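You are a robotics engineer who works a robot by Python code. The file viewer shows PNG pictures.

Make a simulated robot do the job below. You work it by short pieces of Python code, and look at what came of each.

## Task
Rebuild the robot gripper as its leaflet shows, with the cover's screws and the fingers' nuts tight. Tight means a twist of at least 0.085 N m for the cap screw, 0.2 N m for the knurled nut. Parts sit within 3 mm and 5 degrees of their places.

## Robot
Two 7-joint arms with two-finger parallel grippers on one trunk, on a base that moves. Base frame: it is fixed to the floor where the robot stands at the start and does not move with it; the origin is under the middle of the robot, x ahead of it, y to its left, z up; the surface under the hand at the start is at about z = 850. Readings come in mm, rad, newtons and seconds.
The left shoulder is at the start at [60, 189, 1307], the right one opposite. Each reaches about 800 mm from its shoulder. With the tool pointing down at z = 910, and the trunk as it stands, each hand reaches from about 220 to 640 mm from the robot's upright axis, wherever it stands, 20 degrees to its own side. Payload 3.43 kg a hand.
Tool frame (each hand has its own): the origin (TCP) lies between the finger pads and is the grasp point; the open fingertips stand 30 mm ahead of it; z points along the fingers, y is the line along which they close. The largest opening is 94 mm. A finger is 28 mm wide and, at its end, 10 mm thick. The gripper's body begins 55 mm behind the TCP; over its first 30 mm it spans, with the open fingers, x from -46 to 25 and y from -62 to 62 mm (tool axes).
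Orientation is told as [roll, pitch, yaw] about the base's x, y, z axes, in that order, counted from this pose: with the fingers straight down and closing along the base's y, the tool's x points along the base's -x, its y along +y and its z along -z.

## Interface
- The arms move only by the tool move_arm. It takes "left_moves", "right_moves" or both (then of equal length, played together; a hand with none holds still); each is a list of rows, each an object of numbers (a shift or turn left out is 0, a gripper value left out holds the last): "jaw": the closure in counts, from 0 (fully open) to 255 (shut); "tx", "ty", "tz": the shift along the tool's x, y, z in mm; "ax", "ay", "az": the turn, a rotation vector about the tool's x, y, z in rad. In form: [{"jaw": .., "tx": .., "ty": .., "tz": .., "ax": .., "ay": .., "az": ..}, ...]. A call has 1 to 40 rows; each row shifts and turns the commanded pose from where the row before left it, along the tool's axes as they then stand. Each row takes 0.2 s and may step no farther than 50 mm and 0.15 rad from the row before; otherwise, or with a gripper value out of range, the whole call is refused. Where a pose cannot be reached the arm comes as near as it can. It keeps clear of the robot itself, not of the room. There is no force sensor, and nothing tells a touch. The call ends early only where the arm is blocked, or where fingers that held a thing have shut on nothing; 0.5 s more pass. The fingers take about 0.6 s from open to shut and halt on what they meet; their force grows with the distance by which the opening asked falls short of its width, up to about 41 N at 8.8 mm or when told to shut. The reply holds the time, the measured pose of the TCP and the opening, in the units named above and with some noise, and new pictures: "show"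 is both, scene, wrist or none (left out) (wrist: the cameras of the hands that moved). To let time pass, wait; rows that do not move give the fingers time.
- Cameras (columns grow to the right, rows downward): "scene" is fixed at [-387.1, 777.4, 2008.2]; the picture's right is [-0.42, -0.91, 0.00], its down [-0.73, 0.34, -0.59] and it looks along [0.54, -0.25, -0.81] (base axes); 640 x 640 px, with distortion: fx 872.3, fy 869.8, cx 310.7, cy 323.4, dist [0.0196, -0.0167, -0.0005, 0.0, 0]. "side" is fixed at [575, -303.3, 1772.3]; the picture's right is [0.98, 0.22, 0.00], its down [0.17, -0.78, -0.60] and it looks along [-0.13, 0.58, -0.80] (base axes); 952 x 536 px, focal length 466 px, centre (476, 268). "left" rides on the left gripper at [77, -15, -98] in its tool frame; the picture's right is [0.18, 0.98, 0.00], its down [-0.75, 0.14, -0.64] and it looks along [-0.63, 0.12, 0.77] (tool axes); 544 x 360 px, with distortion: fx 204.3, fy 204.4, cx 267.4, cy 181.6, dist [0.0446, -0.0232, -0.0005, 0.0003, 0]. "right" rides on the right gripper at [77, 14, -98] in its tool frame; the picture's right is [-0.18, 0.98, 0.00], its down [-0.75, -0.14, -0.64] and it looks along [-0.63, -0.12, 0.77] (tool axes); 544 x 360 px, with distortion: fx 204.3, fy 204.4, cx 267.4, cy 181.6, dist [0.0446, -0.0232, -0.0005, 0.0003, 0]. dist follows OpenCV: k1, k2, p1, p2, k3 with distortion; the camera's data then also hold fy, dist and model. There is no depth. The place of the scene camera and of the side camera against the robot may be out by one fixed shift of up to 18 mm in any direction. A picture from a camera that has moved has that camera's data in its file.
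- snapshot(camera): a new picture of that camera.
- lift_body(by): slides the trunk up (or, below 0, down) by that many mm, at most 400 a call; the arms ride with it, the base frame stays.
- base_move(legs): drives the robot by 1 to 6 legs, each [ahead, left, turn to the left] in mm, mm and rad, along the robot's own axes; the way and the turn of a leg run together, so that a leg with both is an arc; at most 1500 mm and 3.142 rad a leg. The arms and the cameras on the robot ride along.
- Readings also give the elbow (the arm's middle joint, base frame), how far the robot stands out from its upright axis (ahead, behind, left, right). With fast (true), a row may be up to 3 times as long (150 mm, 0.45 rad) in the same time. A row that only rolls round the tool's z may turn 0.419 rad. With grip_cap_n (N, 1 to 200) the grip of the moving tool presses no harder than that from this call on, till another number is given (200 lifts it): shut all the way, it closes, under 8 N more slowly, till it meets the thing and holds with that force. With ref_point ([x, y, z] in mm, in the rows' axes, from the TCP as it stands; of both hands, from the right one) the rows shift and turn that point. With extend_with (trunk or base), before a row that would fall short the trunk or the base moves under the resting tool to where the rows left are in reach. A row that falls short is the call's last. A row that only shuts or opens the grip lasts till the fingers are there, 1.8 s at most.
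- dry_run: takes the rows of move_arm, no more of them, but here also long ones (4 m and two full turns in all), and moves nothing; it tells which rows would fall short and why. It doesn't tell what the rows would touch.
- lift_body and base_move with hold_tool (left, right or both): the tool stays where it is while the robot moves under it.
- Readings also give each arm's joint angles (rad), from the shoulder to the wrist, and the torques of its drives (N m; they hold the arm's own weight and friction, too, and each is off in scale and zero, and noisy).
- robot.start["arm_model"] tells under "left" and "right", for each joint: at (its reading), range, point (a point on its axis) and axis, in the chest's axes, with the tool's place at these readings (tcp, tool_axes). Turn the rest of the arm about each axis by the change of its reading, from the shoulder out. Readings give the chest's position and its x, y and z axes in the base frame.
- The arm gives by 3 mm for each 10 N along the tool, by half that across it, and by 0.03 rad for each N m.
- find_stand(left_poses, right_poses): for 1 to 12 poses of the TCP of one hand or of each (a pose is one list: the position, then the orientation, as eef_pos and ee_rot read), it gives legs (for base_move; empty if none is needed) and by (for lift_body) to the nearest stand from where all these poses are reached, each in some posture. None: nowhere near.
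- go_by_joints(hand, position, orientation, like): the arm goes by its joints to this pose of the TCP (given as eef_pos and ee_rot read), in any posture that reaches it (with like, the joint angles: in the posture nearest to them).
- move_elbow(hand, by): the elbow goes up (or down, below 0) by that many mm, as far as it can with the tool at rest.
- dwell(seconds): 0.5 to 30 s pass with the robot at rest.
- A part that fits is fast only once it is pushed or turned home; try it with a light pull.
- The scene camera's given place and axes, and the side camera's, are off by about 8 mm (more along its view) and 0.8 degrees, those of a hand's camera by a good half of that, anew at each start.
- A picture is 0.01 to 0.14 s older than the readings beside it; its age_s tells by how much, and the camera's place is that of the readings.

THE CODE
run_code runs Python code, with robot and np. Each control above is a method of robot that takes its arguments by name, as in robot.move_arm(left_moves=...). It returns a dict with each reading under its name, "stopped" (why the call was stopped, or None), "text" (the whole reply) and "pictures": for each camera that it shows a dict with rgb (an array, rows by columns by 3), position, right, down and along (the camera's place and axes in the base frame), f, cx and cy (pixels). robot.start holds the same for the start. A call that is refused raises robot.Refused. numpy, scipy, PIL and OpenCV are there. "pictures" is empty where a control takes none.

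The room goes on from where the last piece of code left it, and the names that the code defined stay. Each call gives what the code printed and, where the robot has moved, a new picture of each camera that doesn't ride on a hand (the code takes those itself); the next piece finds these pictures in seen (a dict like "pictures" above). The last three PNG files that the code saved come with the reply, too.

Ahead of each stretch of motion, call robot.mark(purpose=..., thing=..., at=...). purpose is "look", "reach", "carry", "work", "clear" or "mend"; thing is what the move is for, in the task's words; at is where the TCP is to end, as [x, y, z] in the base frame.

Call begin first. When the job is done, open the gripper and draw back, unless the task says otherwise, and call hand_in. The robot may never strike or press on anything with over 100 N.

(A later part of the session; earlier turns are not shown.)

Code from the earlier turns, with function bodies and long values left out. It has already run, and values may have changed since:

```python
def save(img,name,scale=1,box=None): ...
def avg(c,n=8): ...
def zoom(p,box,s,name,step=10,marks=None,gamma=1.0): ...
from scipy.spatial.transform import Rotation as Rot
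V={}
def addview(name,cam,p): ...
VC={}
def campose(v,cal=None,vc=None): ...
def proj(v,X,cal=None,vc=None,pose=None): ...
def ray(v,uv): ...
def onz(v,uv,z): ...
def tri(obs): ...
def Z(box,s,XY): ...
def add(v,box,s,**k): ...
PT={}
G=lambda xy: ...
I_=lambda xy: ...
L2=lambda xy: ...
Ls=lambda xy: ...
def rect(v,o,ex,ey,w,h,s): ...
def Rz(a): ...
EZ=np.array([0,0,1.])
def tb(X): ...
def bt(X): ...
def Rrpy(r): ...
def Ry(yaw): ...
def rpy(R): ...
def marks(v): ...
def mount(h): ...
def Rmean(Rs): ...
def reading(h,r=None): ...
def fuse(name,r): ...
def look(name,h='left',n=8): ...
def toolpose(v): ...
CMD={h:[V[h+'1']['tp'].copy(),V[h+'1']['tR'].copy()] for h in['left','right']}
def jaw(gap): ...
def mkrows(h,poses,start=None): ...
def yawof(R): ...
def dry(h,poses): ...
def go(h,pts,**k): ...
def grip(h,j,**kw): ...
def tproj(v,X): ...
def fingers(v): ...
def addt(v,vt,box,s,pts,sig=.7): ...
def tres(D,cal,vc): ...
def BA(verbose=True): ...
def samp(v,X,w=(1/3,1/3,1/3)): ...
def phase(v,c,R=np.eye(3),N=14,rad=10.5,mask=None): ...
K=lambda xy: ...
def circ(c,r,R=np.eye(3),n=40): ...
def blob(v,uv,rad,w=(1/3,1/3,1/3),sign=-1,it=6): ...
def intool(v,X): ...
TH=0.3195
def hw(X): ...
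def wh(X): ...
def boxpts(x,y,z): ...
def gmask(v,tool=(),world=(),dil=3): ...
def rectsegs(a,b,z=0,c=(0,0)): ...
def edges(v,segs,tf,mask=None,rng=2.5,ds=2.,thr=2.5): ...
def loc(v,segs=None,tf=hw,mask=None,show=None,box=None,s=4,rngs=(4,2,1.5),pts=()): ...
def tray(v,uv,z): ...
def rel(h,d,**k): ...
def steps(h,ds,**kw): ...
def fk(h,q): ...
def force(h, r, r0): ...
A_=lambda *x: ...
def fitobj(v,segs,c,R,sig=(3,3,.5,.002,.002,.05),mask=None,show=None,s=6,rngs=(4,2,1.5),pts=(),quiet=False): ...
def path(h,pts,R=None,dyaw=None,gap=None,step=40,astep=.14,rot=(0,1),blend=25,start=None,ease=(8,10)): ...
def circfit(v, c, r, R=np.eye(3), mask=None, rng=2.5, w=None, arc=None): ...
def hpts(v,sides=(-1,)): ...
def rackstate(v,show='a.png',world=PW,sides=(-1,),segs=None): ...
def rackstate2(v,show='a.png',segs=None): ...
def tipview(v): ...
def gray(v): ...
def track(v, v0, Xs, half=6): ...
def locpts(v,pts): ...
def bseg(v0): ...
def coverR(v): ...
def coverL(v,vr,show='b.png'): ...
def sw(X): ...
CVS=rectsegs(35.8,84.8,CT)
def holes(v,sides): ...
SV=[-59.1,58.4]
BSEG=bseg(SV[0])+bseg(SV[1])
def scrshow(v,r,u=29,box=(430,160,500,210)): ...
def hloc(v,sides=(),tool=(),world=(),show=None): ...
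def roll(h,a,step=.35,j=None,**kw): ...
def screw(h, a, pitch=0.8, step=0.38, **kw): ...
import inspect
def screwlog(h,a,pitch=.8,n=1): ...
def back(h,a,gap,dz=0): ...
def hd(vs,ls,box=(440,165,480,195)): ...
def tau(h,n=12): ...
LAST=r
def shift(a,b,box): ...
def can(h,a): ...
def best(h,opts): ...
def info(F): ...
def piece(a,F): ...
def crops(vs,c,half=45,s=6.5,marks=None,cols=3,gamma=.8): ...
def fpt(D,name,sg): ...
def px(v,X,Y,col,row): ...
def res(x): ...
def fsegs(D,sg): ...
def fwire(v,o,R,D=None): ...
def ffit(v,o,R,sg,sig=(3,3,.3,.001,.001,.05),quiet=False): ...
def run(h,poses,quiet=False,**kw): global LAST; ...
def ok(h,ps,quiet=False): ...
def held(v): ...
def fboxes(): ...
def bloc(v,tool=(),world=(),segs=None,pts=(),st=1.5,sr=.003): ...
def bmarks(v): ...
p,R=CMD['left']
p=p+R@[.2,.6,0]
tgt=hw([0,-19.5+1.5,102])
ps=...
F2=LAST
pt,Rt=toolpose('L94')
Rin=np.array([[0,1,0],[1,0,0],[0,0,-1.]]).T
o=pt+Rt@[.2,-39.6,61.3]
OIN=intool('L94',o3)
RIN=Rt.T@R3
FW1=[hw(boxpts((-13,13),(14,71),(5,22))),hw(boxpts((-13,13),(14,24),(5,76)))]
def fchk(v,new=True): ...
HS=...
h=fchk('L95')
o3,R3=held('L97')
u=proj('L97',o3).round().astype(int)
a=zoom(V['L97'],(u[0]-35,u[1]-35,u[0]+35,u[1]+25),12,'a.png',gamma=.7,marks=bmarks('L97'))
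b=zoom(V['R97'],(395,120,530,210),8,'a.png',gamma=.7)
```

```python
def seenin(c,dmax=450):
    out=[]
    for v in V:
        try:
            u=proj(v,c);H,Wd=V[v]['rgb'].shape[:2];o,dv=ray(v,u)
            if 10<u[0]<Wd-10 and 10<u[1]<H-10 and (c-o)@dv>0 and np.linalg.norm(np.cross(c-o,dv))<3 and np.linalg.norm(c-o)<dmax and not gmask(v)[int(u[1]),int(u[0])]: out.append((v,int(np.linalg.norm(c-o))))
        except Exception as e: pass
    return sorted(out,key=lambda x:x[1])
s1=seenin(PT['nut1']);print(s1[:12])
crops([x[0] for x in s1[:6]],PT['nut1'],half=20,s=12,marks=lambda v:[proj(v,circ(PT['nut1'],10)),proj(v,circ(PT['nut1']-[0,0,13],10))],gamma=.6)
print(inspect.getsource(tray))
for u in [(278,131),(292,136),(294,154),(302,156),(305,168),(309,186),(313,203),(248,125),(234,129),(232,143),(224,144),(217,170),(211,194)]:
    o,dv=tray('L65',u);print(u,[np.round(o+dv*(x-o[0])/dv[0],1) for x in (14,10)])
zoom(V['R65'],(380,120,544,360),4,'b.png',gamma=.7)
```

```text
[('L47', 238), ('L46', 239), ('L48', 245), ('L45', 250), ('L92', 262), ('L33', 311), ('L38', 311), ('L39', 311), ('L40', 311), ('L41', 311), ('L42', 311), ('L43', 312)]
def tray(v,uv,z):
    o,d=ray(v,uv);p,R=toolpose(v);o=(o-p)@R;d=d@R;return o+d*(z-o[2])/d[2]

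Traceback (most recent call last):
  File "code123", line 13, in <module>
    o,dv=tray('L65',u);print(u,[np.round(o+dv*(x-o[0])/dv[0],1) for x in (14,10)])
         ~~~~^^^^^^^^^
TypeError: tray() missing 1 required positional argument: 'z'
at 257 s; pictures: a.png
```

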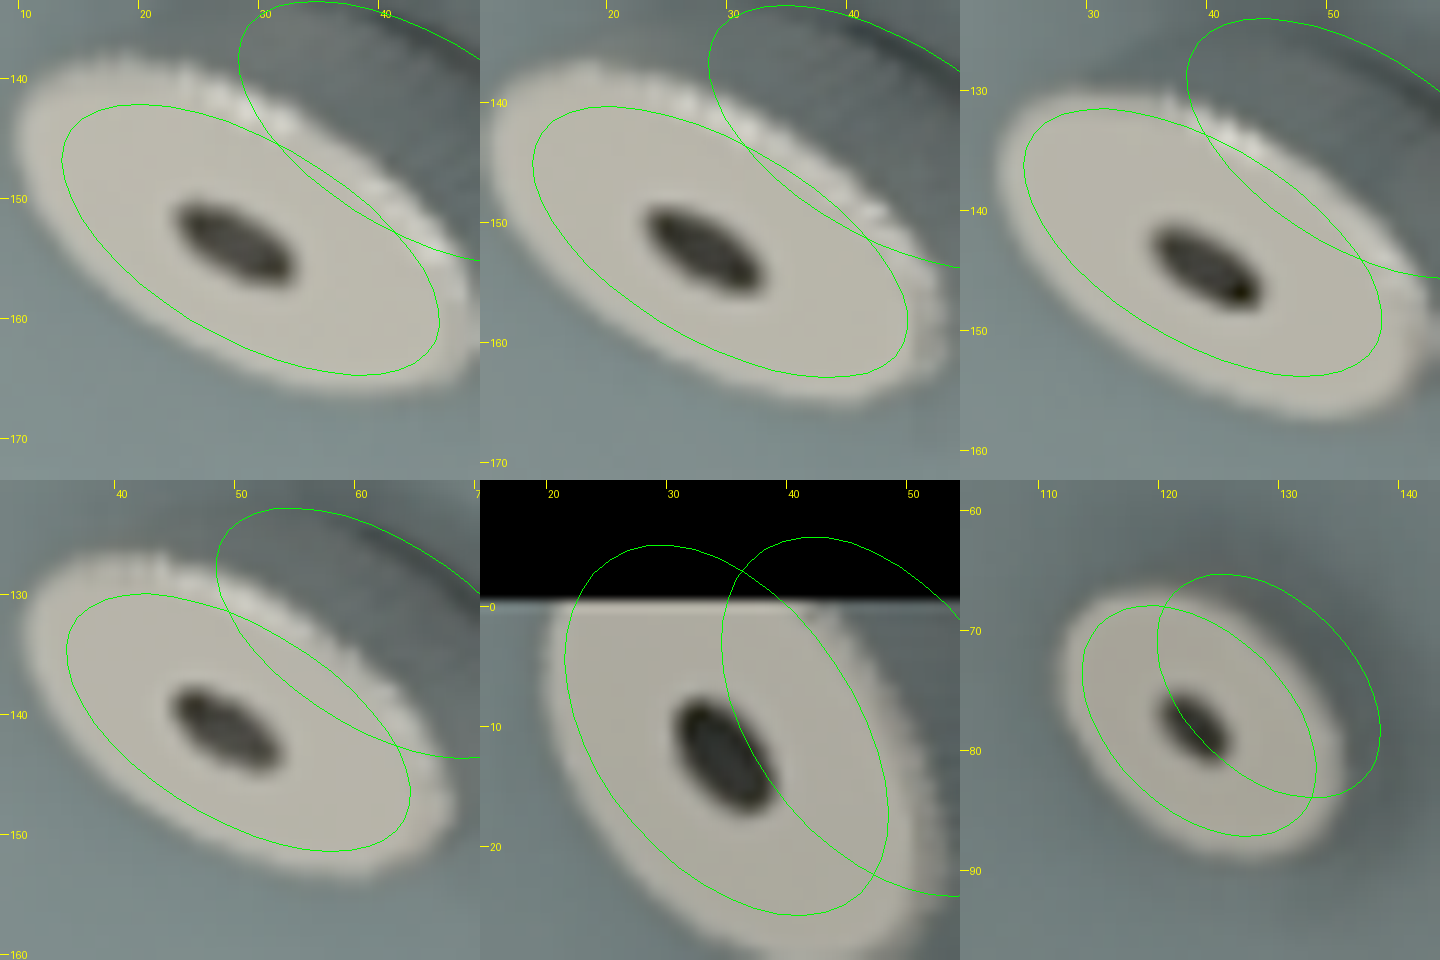

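```python
crops(['L45','L48','L33'],PT['nut1']-[0,0,5],half=32,s=8,marks=lambda v:[proj(v,circ(PT['nut1'],12)),proj(v,circ(PT['nut1']-[0,0,12],12))],gamma=.5)
def tr(v,uv):
    o,d=ray(v,uv);p,R=toolpose(v);return (o-p)@R,d@R
for u in [(278,131),(292,136),(294,154),(302,156),(305,168),(309,186),(313,203),(248,125),(234,129),(232,143),(224,144),(217,170),(211,194)]:
    o,dv=tr('L65',u);print(u,[np.round(o+dv*(x-o[0])/dv[0],1) for x in (14,10)])
# left gripper as the right camera sees it
p,R=toolpose('L66');g=V['L66']['gap']/2
mk=[]
for z in (32,8,-20,-40):
    for th in (10,15,20): mk.append(proj('R66',p+np.array([(-14,g,z),(14,g,z),(14,g+th,z),(-14,g+th,z),(-14,g,z)])@R.T))
zoom(V['R66'],(420,140,544,300),8,'b.png',gamma=.7,marks=mk)
```

```text
(278, 131) [array([14. ,  9.5, 29.7]), array([10. , 10.8, 38.1])]
(292, 136) [array([14. , 19.2, 25.8]), array([10. , 21.1, 33.9])]
(294, 154) [array([14. , 18.3,  2.7]), array([10. , 20.1,  9.4])]
(302, 156) [array([14. , 23.1,  1.9]), array([10. , 25.3,  8.5])]
(305, 168) [array([ 14. ,  23.2, -10.2]), array([10. , 25.3, -4.4])]
(309, 186) [array([ 14. ,  23. , -25.4]), array([ 10. ,  25.2, -20.5])]
(313, 203) [array([ 14. ,  23. , -37.1]), array([ 10. ,  25.1, -33. ])]
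(248, 125) [array([ 14. , -11.6,  31. ]), array([ 10. , -11.7,  39.4])]
(234, 129) [array([ 14. , -20.1,  21.6]), array([ 10. , -20.7,  29.5])]
(232, 143) [array([ 14. , -19.1,   3.9]), array([ 10. , -19.7,  10.7])]
(224, 144) [array([ 14. , -23.4,   1.4]), array([ 10. , -24.2,   8. ])]
(217, 170) [array([ 14. , -22.9, -23.1]), array([ 10. , -23.7, -18.1])]
(211, 194) [array([ 14. , -22.3, -39.7]), array([ 10. , -23.1, -35.7])]
at 257 s; pictures: a.png, b.png
```

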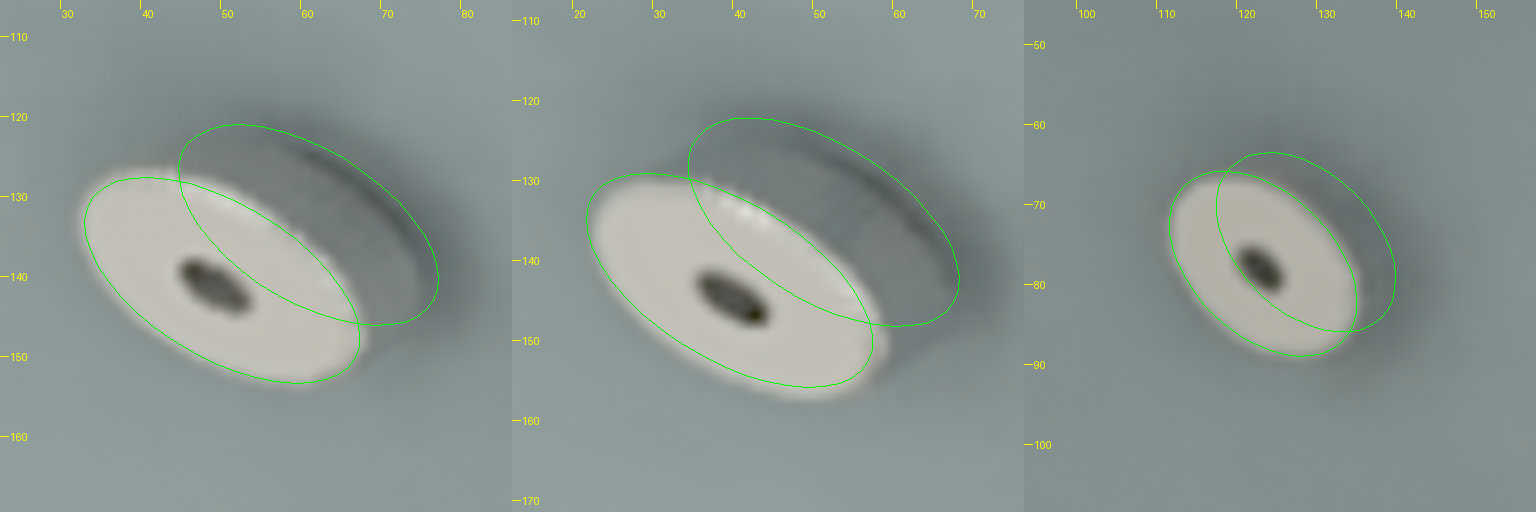

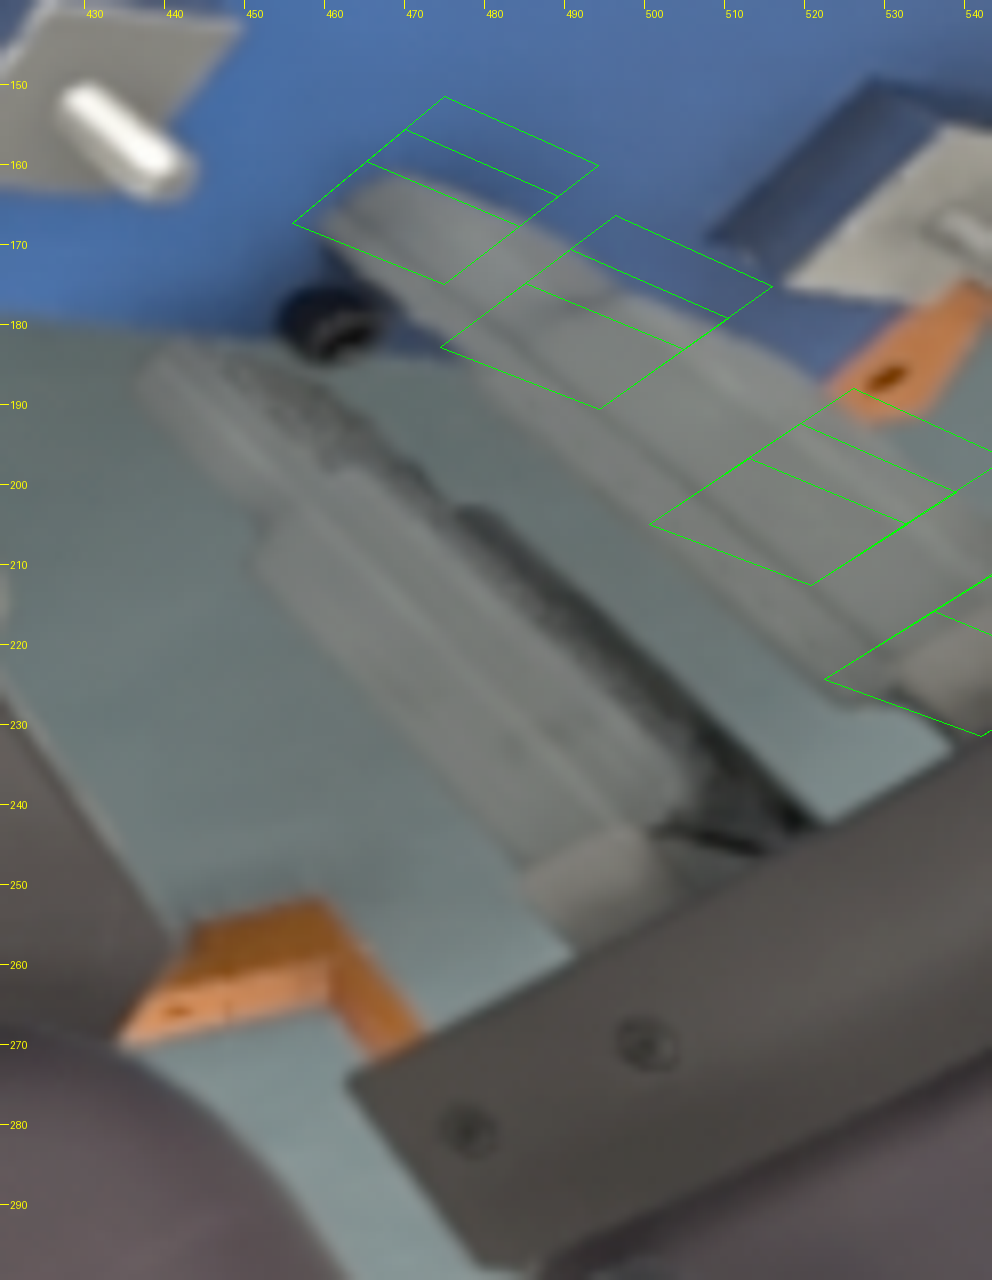

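```python
robot.mark(purpose="clear",thing="finger",at=[326.,236.,1035.])
p,R=CMD['left']
run('left',[(p+EZ*2.5,R,None),(p+EZ*2.5,R,jaw(22))])
n1=PT['nut1'].copy();print(n1)
robot.mark(purpose="reach",thing="knurled nut",at=[float(n1[0]),float(n1[1]),887.])
p,R=CMD['left']
RB=Rot.from_rotvec([.002,.001,-.004]).as_matrix()
ps=path('left',[p+EZ*42,[n1[0]-25,n1[1]-12,985],[n1[0]-1,n1[1],912]],R=RB@Ry(1.15),rot=(.15,.9),step=35,blend=14)
ps=[(a,b,jaw(40) if i>3 else None) for i,(a,b,c_) in enumerate(ps)]
assert ok('left',ps)
print([np.round(wh(a[0])) for a in ps[:6]])
run('left',ps)
look('L98');look('R98','right')
uv,c1,r1=circfit('L98',n1,12,w=(-1,-1,-1),mask=gmask('L98',dil=1));print(c1,r1,intool('L98',c1))
uv,c2,r2=circfit('L98',c1,3,w=(1,1,1));print(c2,r2,intool('L98',c2))
a=zoom(V['L98'],(210,80,320,190),7,'a.png',gamma=.8,marks=[proj('L98',circ(c1,r1)),proj('L98',circ(c2,r2))]);b=zoom(V['R98'],(390,106,544,260),5,'a.png',gamma=.8);save(np.hstack([a,b]),'a.png')
zoom(V['L98'],(0,0,544,360),2.5,'b.png',step=50)
```

```text
t 257.9 cmd [323.98 236.04 995.2 ] err [ 0.92 -1.14  1.3 ] [-4.31 -1.05  3.5 ] gap 22.2 q7 1.197 tau [-0.37, -10.49, -7.41, -2.23, -0.01, 0.04, 0.0] chest z 1301.7
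[609.96 423.78 864.2 ]
[array([ -1., -18.,  91.]), array([ -1., -18., 105.]), array([  6., -16., 123.]), array([ 34.,  -9., 120.]), array([ 67.,   1., 114.]), array([ 99.,  10., 109.])]
t 261.5 cmd [608.96 423.78 912.  ] err [ 1.74  2.82 -1.6 ] [-4.83  2.46  6.  ] gap 39.7 q7 1.293 tau [-0.6, -16.45, -8.64, -4.09, -0.04, -0.13, 0.05] chest z 1301.4
L98 cam-derived [609.43 424.34 911.84] [   0.7     3.49 1152.24] eef [610.7 426.6 910.4] [   2.    4. 1152.]
R98 cam-derived [382.62  56.88 987.59] [  2.55  -0.36 652.66] eef [383.7  58.  985.9] [  3.   1. 653.]
[611.4  424.69 864.2 ] 11.84985829440583 [-0.   -1.61 46.92]
[611.39 425.05 864.2 ] 3.0365939177818135 [-0.32 -1.45 46.92]
at 262 s; pictures: scene, side, a.png, b.png
```

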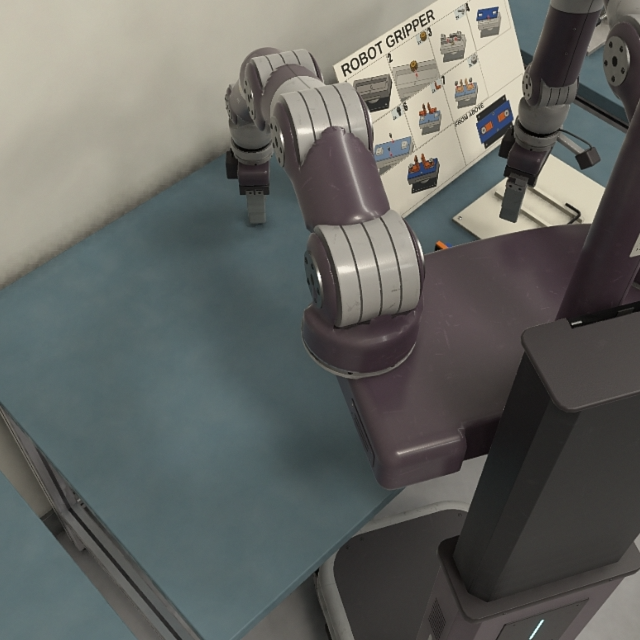

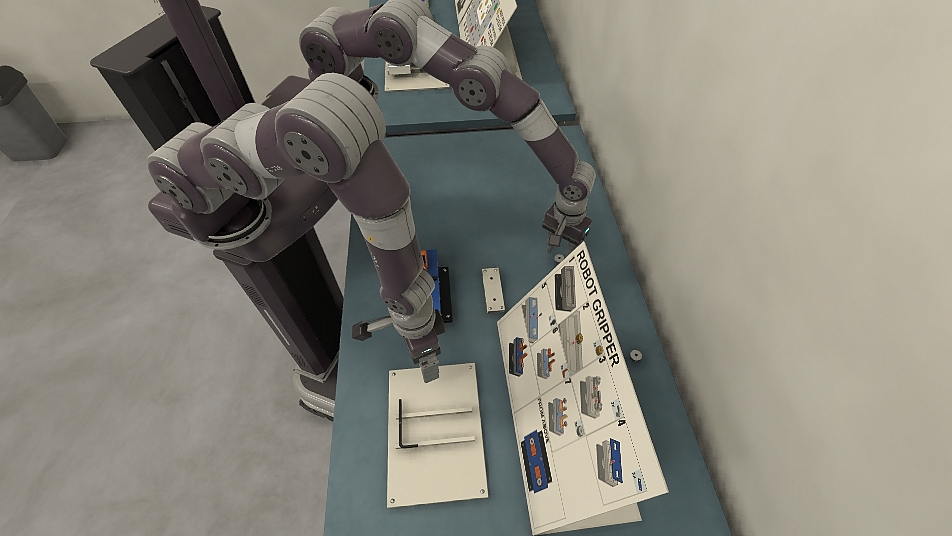

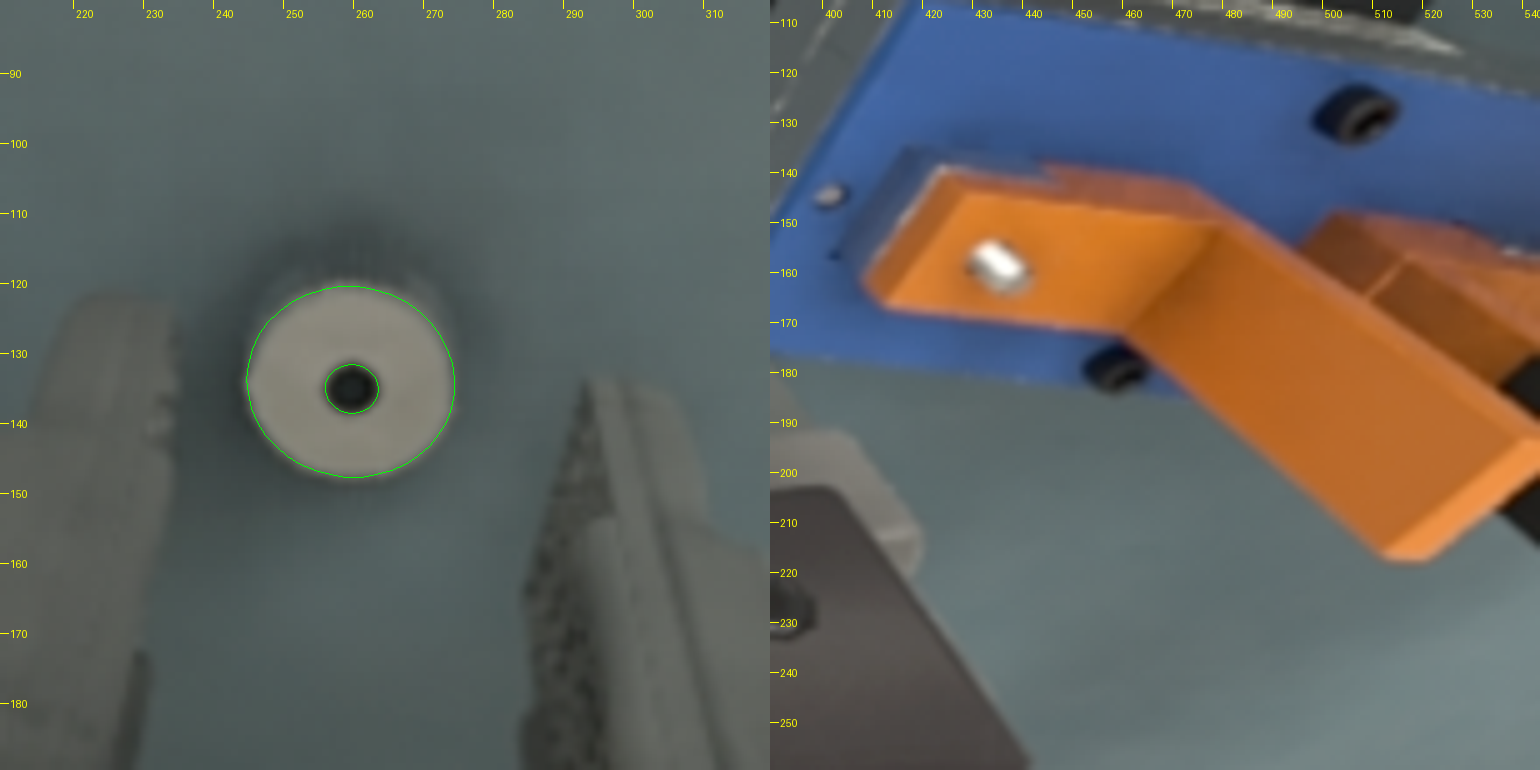

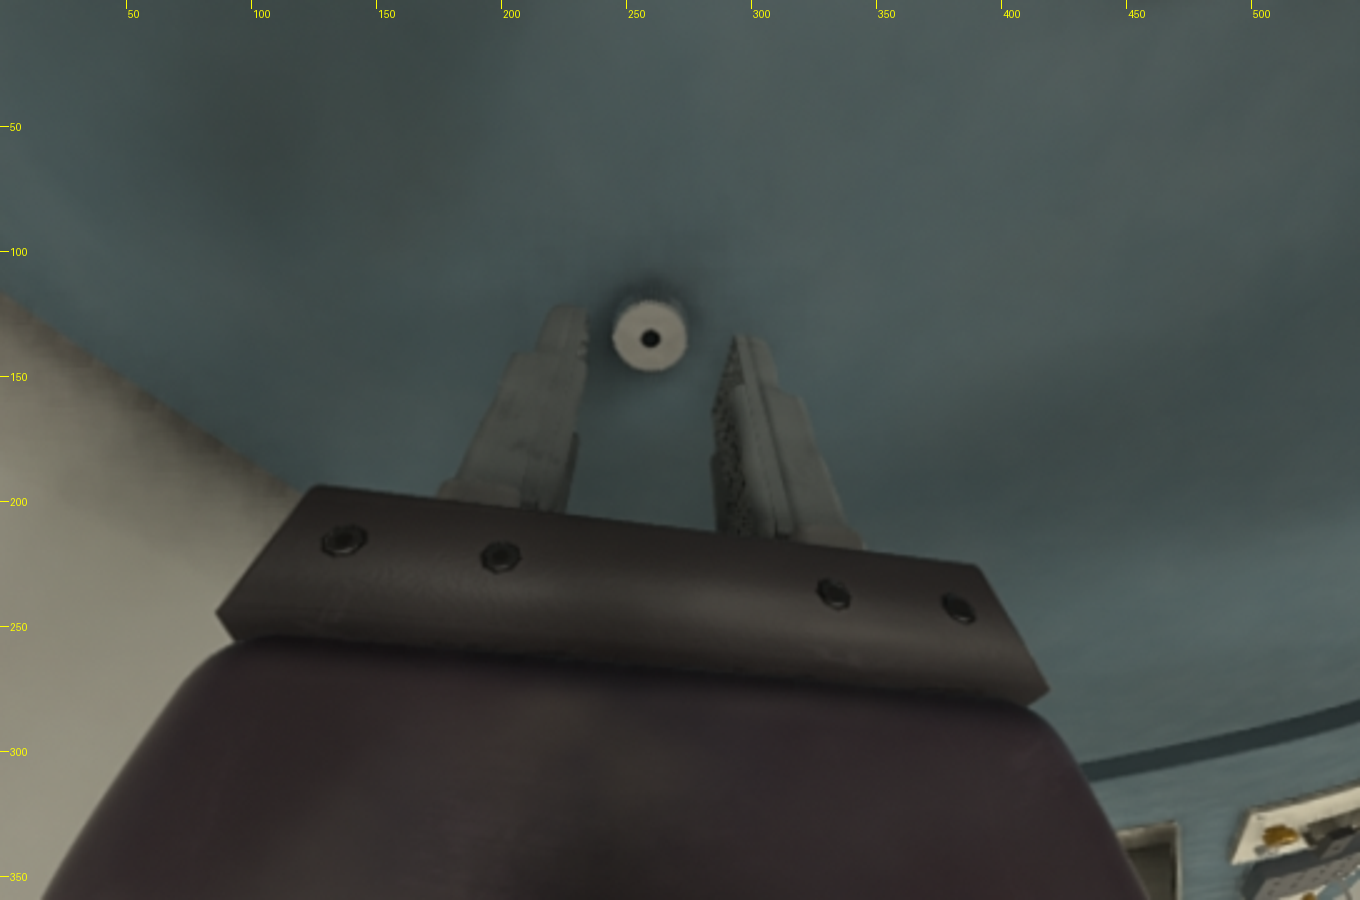

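```python
p,R=CMD['left']
go('left',[p+R@[-.2,-1.5,23.4]],step=12)
look('L99')
uv,c2,r2=circfit('L99',c2,3,w=(1,1,1));e=intool('L99',c2);print(c2,r2,e)
uv,c1,r1=circfit('L99',c2,12,w=(-1,-1,-1),mask=gmask('L99',dil=1));print(c1,r1,intool('L99',c1))
p,R=CMD['left'];p=p+R@[e[0],e[1]*.7,0]
run('left',[(p,R,jaw(30)),(p,R,255)])
look('L100')
pt,Rt=toolpose('L100');uv,c2,r2=circfit('L100',pt+Rt@[0,0,e[2]],3,w=(1,1,1));NIN=intool('L100',c2);print(NIN,r2)
zoom(V['L100'],(220,110,310,190),9,'a.png',gamma=.8,marks=[proj('L100',circ(c2,12)),proj('L100',circ(c2,r2))])
```

```text
t 262.6 cmd [610.38 423.39 888.6 ] err [ 2.42  0.01 -0.3 ] [-4.83  2.46  6.  ] gap 39.7 q7 1.297 tau [-0.58, -16.31, -8.83, -4.42, 0.03, -0.17, 0.03] chest z 1301.4
L99 cam-derived [611.41 423.25 887.34] [   2.73    3.88 1149.92] eef [612.8 423.4 888.3] [   2.    4. 1152.]
[610.84 424.32 864.2 ] 3.0404373108301606 [-0.49  1.5  23.63]
[610.59 423.88 864.2 ] 11.790073840425407 [ 0.01  1.55 23.63]
t 263.2 cmd [609.62 424.27 888.6 ] err [ 2.18  1.63 -0.  ] [-4.01  4.29  6.  ] gap 23.3 q7 1.293 tau [-0.17, -16.47, -8.35, -4.39, -0.04, -0.02, 0.01] chest z 1301.4
L100 cam-derived [611.11 424.45 888.51] [   3.77    4.5  1150.91] eef [611.8 425.9 888.6] [   4.    4. 1152.]
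[-0.84  0.1  23.62] 3.0586387065287686
at 263 s; pictures: scene, side, a.png
```

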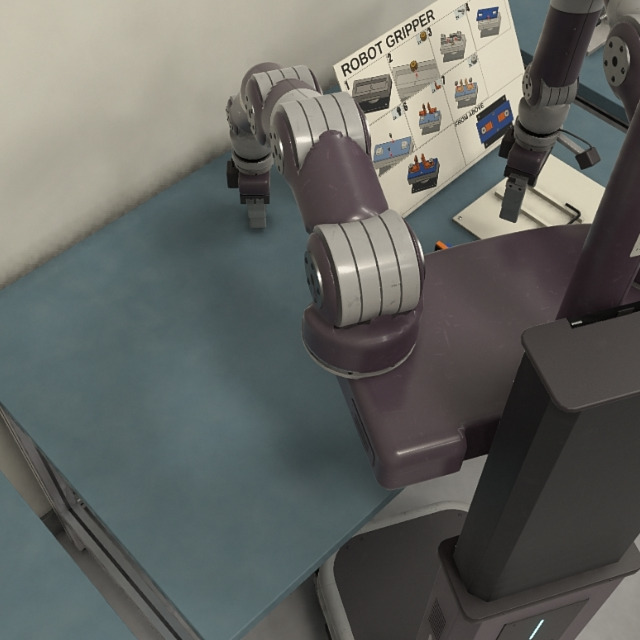

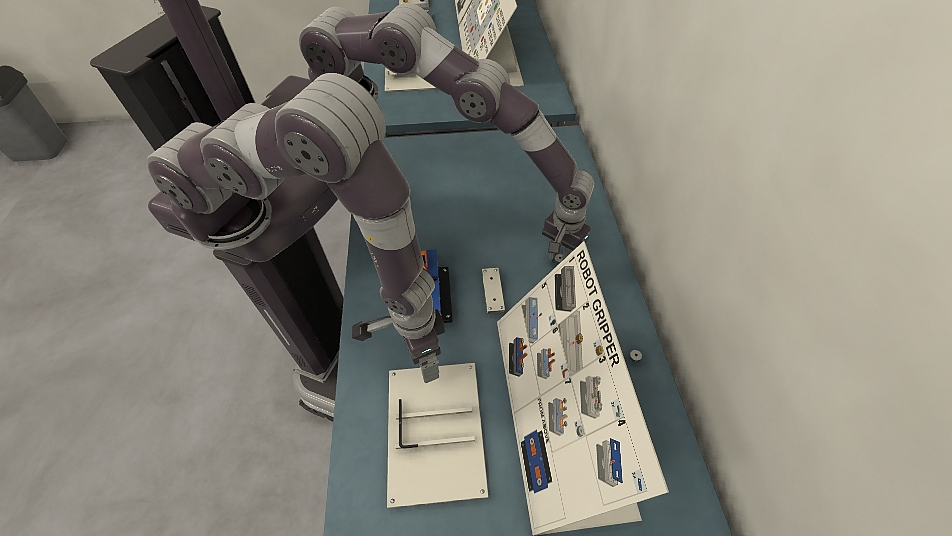

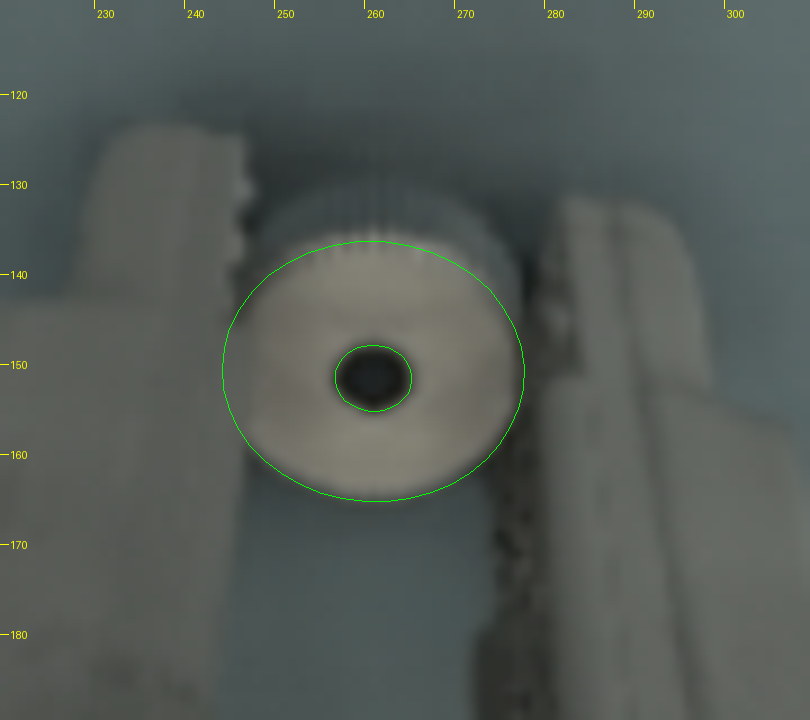

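```python
NIN[0]=-.6
robot.mark(purpose="carry",thing="knurled nut",at=[float(x) for x in hw([0,58.4,65])])
p,R=CMD['left']
tgt=hw([-.8,58.4+.5,72])
ps=[(p+EZ*d,R,None) for d in (1.5,5,11,20)]
ps+=path('left',[[p[0]-15,p[1]-5,960],hw([90,62,80]),hw([-.8,59,80]),tgt],R=Rot.from_rotvec([.003,.001,-.005]).as_matrix()@Ry(TH+np.pi/2),rot=(0.05,.7),step=32,start=(ps[-1][0],R),ease=(60,5),blend=35)
print(len(ps));assert ok('left',ps)
run('left',ps);F3=LAST
look('L101');look('R101','right');print(LAST['left_joint angles'],LAST.get("left joints allow a turn about the tool's z of"))
FO=[(hw([0,-59.1,21.7]),Rz(TH+np.pi/2)),(hw([0,58.4,21.7]),Rz(TH-np.pi/2))]
def amarks(v): return fwire(v,*FO[0])+fwire(v,*FO[1])+[proj(v,hw(circ([u,0,10.3],4.4))) for u in(-29,29)]+[proj(v,hw(circ([0,s,29.2],2.5))) for s in SV]
zoom(V['L101'],(170,0,360,190),5.5,'a.png',gamma=.8,marks=amarks('L101'))
```

```text
19
t 267.4 cmd [299.54 309.27 983.3 ] err [0.86 0.43 1.3 ] [-1.72  1.53 -2.29] gap 23.3 q7 2.658 tau [0.13, -9.16, -6.8, -1.09, 0.12, -0.11, -0.03] chest z 1303.2
L101 cam-derived [299.42 307.92 984.39] [   2.57   -1.93 1885.42] eef [300.4 309.7 984.6] [   2.   -2. 1883.]
R101 cam-derived [382.91  57.27 987.15] [  4.93  -1.59 651.56] eef [382.8  56.7 985.8] [  3.  -1. 653.]
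[-0.637, 0.22, 1.173, 1.604, 0.005, 0.143, 2.658] [6.283, -0.349]
at 267 s; pictures: scene, side, a.png
```

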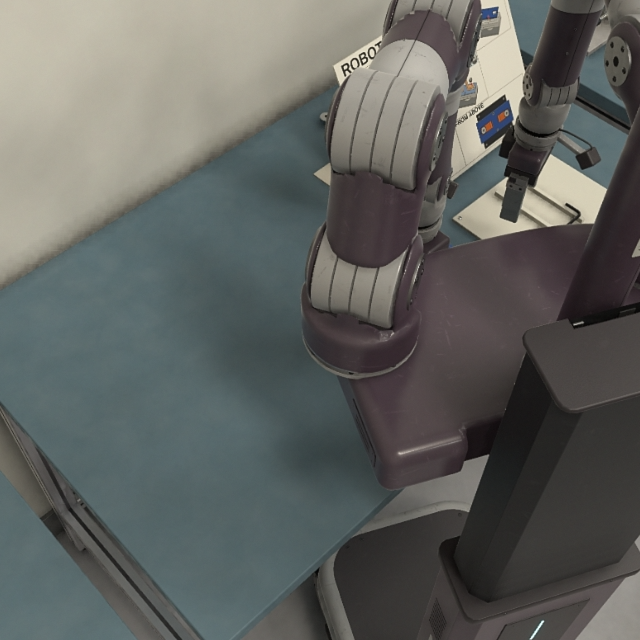

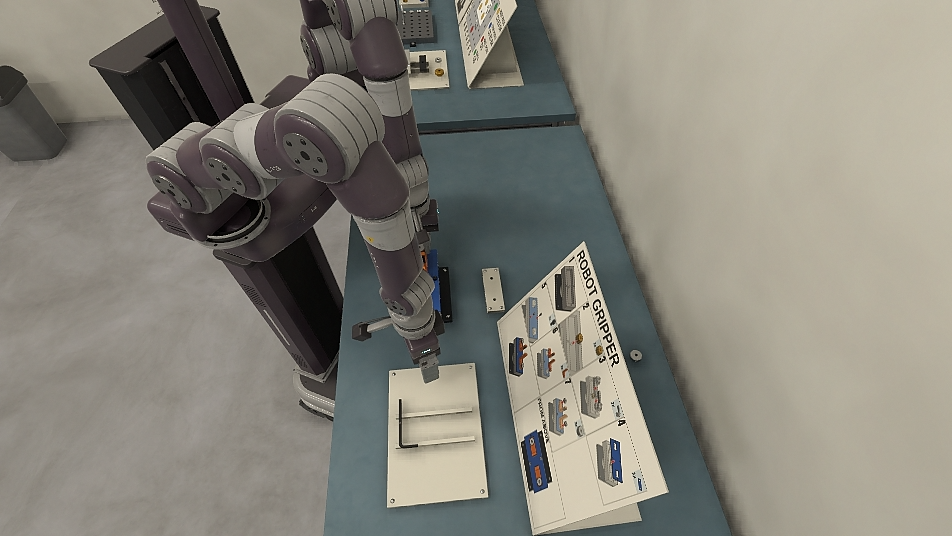

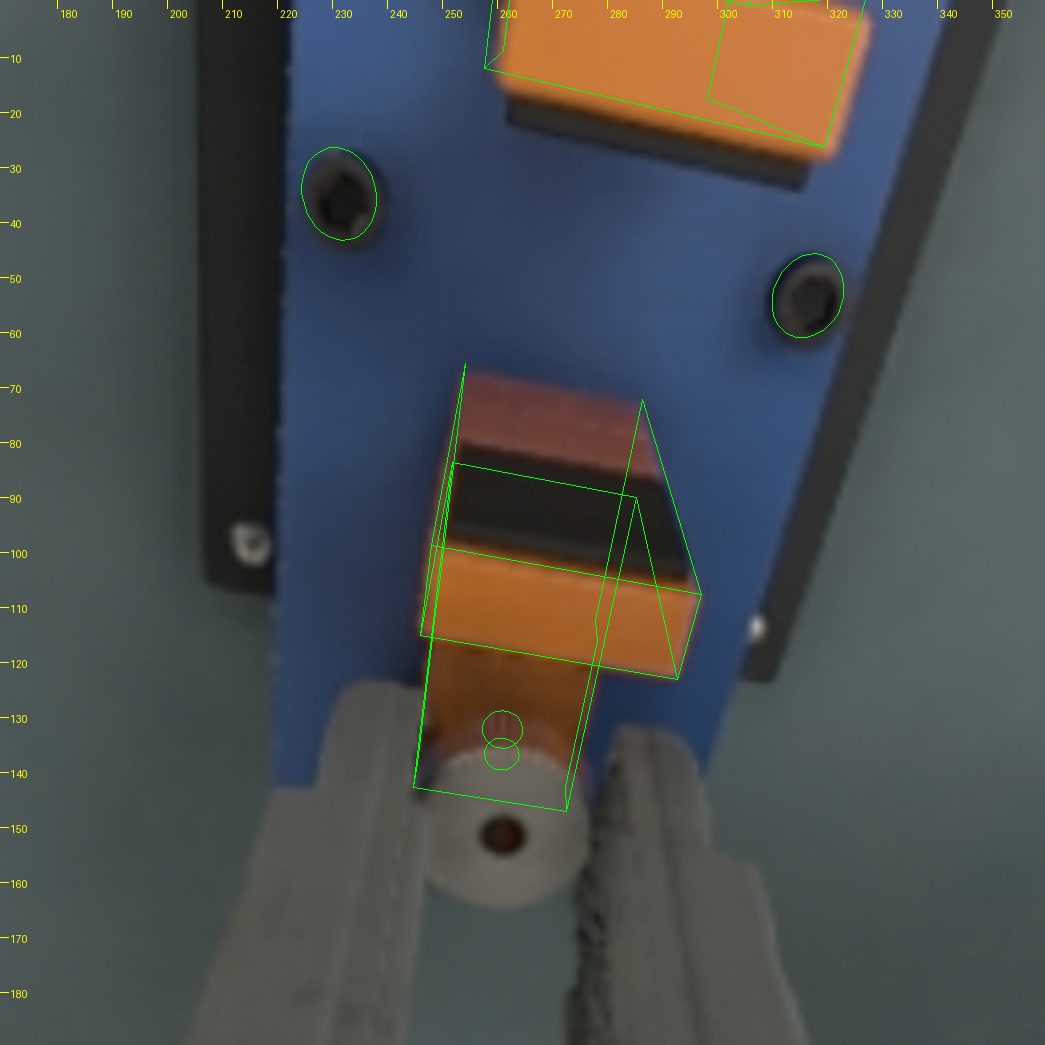

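```python
def aloc(v,segs,tool=(),scr=(-29,29),world=None):
    VC[v]=np.zeros(6);pts=[]
    for u in scr:
        c_=hw([u,0,10.3]);o=campose(v,None,None)[0];aa=np.arctan2(*(c_-o)[1::-1]);uu=proj(v,c_)
        if 9<uu[0]<534 and 9<uu[1]<350: pts.append((c_,circfit(v,c_,4.5,w=(0,1,1),arc=(aa-1.8,aa+1.8))[0]))
    if world is None: world=[o+boxpts((34,45),(-13,13),(-15,55))@R.T for o,R in FO]
    return bloc(v,tool=tool,world=world,segs=segs,pts=pts)
NB=[boxpts((-14,14),(-14,14),(22,37))]
p,R=aloc('L101',CVS,NB);print(CVS)
nb=p+R@(NIN+[0,0,13]);print('nut bottom',wh(nb))
A=np.array
S=[(A([16,-12,0.]),A([27,-12,0.])),(A([16,12,0.]),A([27,12,0.])),(A([43,-12,-15.5]),A([43,12,-15.5])),(A([35,-12,54.]),A([35,12,54.]))]
o4,R4=fitobj('L101',S,*FO[1],sig=(1,1,.1,.003,.01,.02),rngs=(2.5,1.5,1.5));print(wh(o4))
zoom(V['L101'],(210,20,340,170),7,'a.png',gamma=.7,marks=amarks('L101')+[proj('L101',hw(np.linspace(a,b,8))) for a,b in CVS])
```

```text
L101 vc [ 0.09 -1.37  1.13] [ 0.63  1.71 -3.81] | 0:0.17(83) 2:-0.09(88)
  true-cmd [-0.01 -0.98 -0.6 ] [-1.84  0.48  2.94] tcp [-0.81 57.92 71.4 ] yaw rel 1.569
[(array([-35.8, -84.8,   5. ]), array([-35.8,  84.8,   5. ])), (array([-35.8,  84.8,   5. ]), array([35.8, 84.8,  5. ])), (array([35.8, 84.8,  5. ]), array([ 35.8, -84.8,   5. ])), (array([ 35.8, -84.8,   5. ]), array([-35.8, -84.8,   5. ]))]
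nut bottom [-0.95 58.58 34.78]
L101 obj d [ 1.26  0.19 -0.01] [ 5.34 29.97 12.88] | seg res 0:0.20(2) 1:-0.00(7) 2:0.03(18) 3:0.00(17)
[ 1.25 58.19 21.69]
at 267 s; pictures: a.png
```

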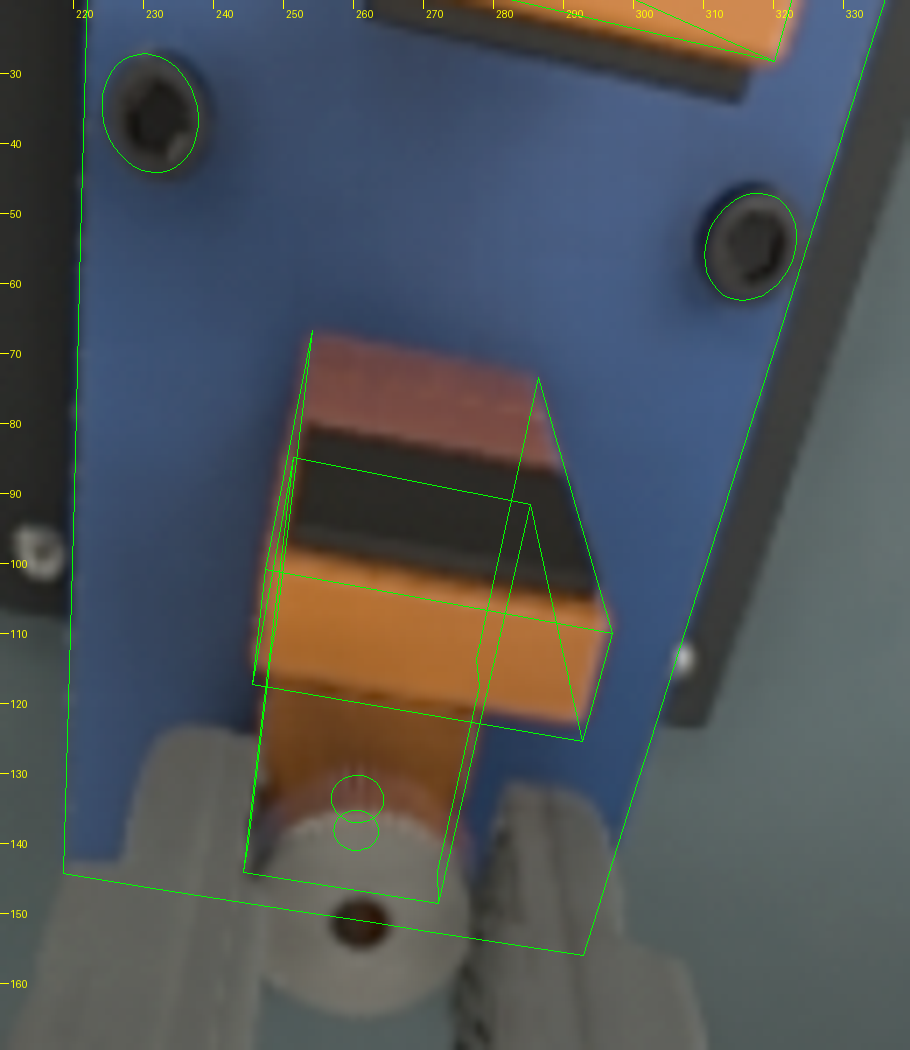

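```python
steps('left',[[1.3,-.5,-2.5],[0,0,-2]])
def nchk(v):
    look(v);print('raw',wh(V[v]['tp']));p,R=aloc(v,CVS,NB);print('nut bottom',wh(p+R@(NIN+[0,0,13])),'force',force('left',LAST,F3))
    zoom(V[v],(225,110,300,175),13,'a.png',gamma=.6,marks=[proj(v,hw(circ([0.4,58.1,29.2],2.5)))])
    return wh(p+R@(NIN+[0,0,13]))
nb=nchk('L102')
dd=np.clip(np.array([.4,58.1])-nb[:2],-1,1)*.8
steps('left',[[dd[0],dd[1],-.5],[0,0,-1.5],[0,0,-1.5]])
nb=nchk('L103')
```

```text
t 268.1 cmd [300.93 309.2  978.8 ] err [ 0.87  0.1  -0.1 ] [-2.97  5.33  3.72] gap 23.3 q7 2.632 tau [-0.02, -9.2, -7.39, -2.36, -0.16, -0.3, 0.02] chest z 1303.1
L102 cam-derived [301.65 308.11 978.21] [   4.82   -1.81 1886.44] eef [301.8 309.3 978.7] [   6.   -2. 1889.]
raw [ 1.1  57.68 67.16]
L102 vc [ 0.07 -0.09 -0.6 ] [ 0.98  4.02 -4.33] | 0:0.09(85) 2:0.63(88)
  true-cmd [ 0.14 -1.37 -0.02] [-3.86  4.53  8.34] tcp [ 0.64 57.03 67.48] yaw rel 1.574
nut bottom [ 0.34 57.67 30.86] force [-1.01  1.29  0.83]
t 268.8 cmd [300.87 309.55 975.3 ] err [-0.37 -0.35  3.4 ] [-2.66  4.38  3.72] gap 23.2 q7 2.637 tau [0.6, -7.29, -6.27, -2.09, -0.16, -0.7, 0.05] chest z 1303.3
L103 cam-derived [299.   307.65 977.72] [   3.16   -2.25 1887.76] eef [300.5 309.2 978.7] [   5.   -2. 1889.]
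raw [-0.87 58.03 66.91]
L103 vc [-0.88 -1.14  0.04] [ 1.05  2.05 -4.03] | 0:0.08(86) 2:0.19(83)
  true-cmd [-0.62 -1.53  2.06] [-2.67  2.14  7.5 ] tcp [-0.07 57.22 66.06] yaw rel 1.573
nut bottom [-0.27 57.86 29.44] force [-3.46  1.44  9.06]
at 269 s; pictures: scene, side, a.png
```

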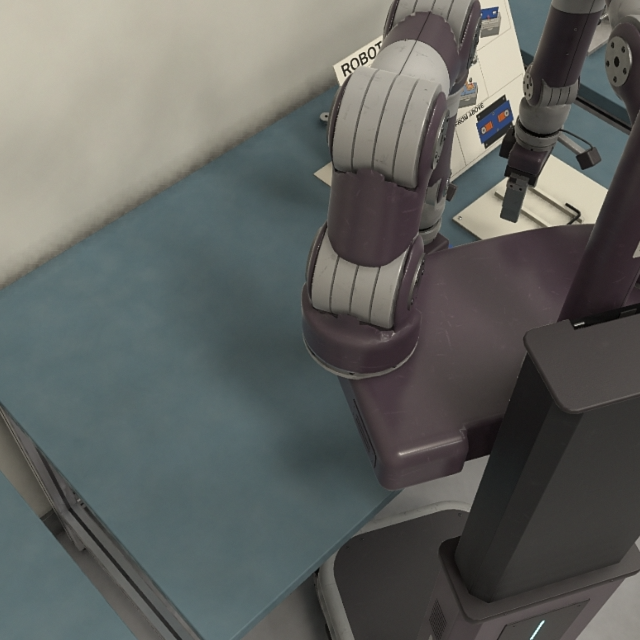

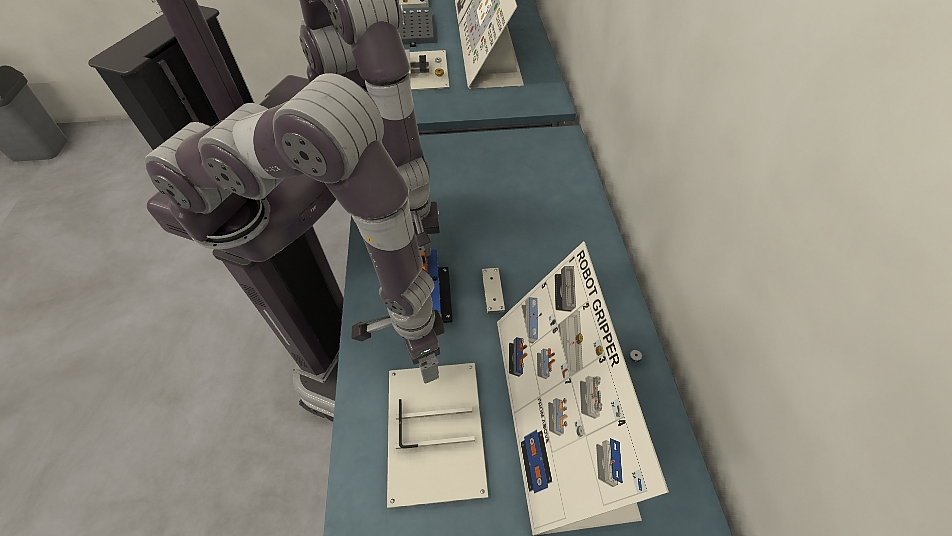

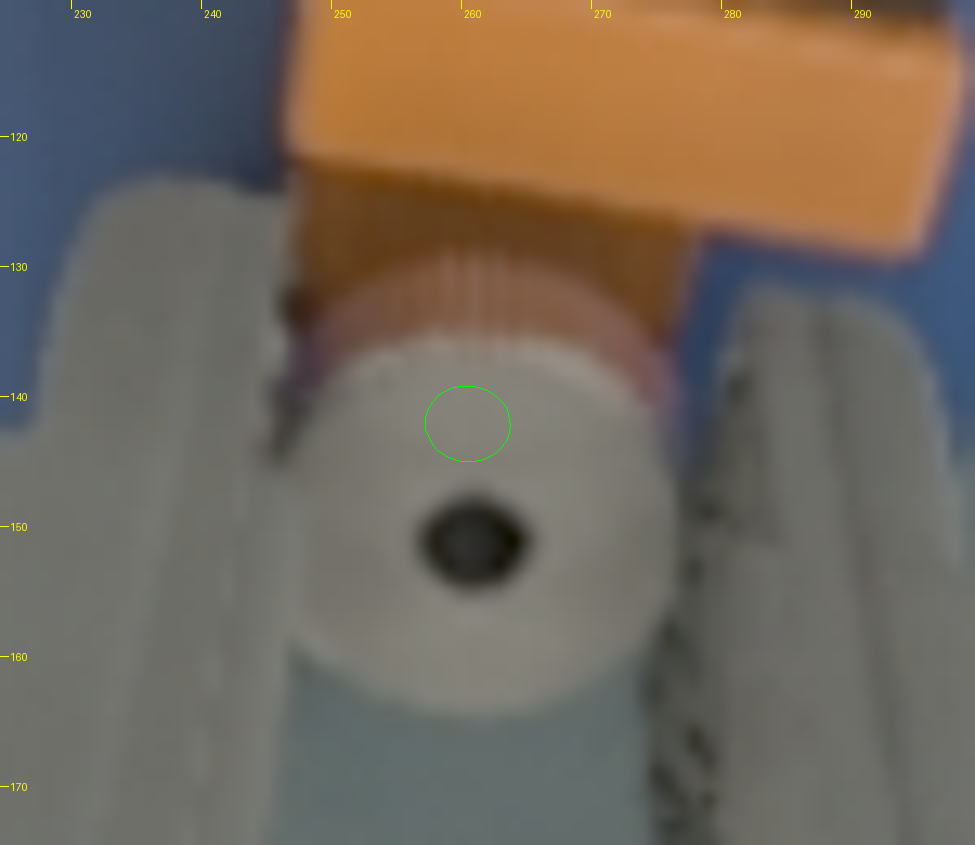

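```python
robot.mark(purpose="work",thing="knurled nut",at=[float(x) for x in hw([0,58.4,59])])
steps('left',[[0,0,1.2,-.12]],quiet=True)
roll('left',-2.6,step=.35);info(F3)
roll('left',-2.7,step=.4);info(F3)
look('L104');print(wh(V['L104']['tp']))
z0=V['L104']['tp'][2];dz=z0-.5+2.3-CMD['left'][0][2]
steps('left',[[0,0,dz]]);info(F3)
look('L105');print(wh(V['L105']['tp']))
zoom(V['L105'],(170,60,360,200),6,'a.png',gamma=.7,marks=amarks('L105'))
```

```text
t 271.4 cmd [300.87 309.55 976.5 ] err [ 0.63 -0.15  1.2 ] [-3.46  7.16  9.73] gap 23.2 q7 -0.087 tau [0.69, -9.22, -7.86, -3.38, -0.25, -0.94, 0.0] chest z 1301.8
    [-0.628, 0.239, 1.182, 1.581, 0.031, 0.143, -0.087] [-4.55  2.35  4.35] [5.76, -5.934]
t 273.3 cmd [300.87 309.55 976.5 ] err [ 1.93 -0.85  0.1 ] [-4.18  1.99 -1.48] gap 23.2 q7 -2.777 tau [0.45, -7.86, -6.02, -1.5, -0.09, 0.04, -0.05] chest z 1301.7
    [-0.632, 0.271, 1.131, 1.621, 0.014, 0.119, -2.777] [-1.54 -0.55  3.84] [2.967, -6.283]
L104 cam-derived [301.76 309.46 978.05] [   0.24   -1.89 2748.11] eef [302.8 308.7 976.6] [   2.   -2. 2747.]
[ 1.74 57.86 66.02]
t 273.7 cmd [300.87 309.55 979.12] err [ 1.23  0.15 -2.82] [-4.88  5.52  1.54] gap 23.2 q7 -2.779 tau [-0.18, -10.86, -7.9, -1.97, -0.12, -0.19, -0.01] chest z 1300.3
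    [-0.632, 0.267, 1.129, 1.625, 0.019, 0.122, -2.779] [ 0.05  0.74 -4.33] [2.967, -6.283]
L105 cam-derived [300.77 308.48 977.76] [   0.5    -4.58 2750.14] eef [302.1 309.7 976.3] [   4.   -5. 2750.]
[ 0.94 58.13 65.73]
at 274 s; pictures: scene, side, a.png
```

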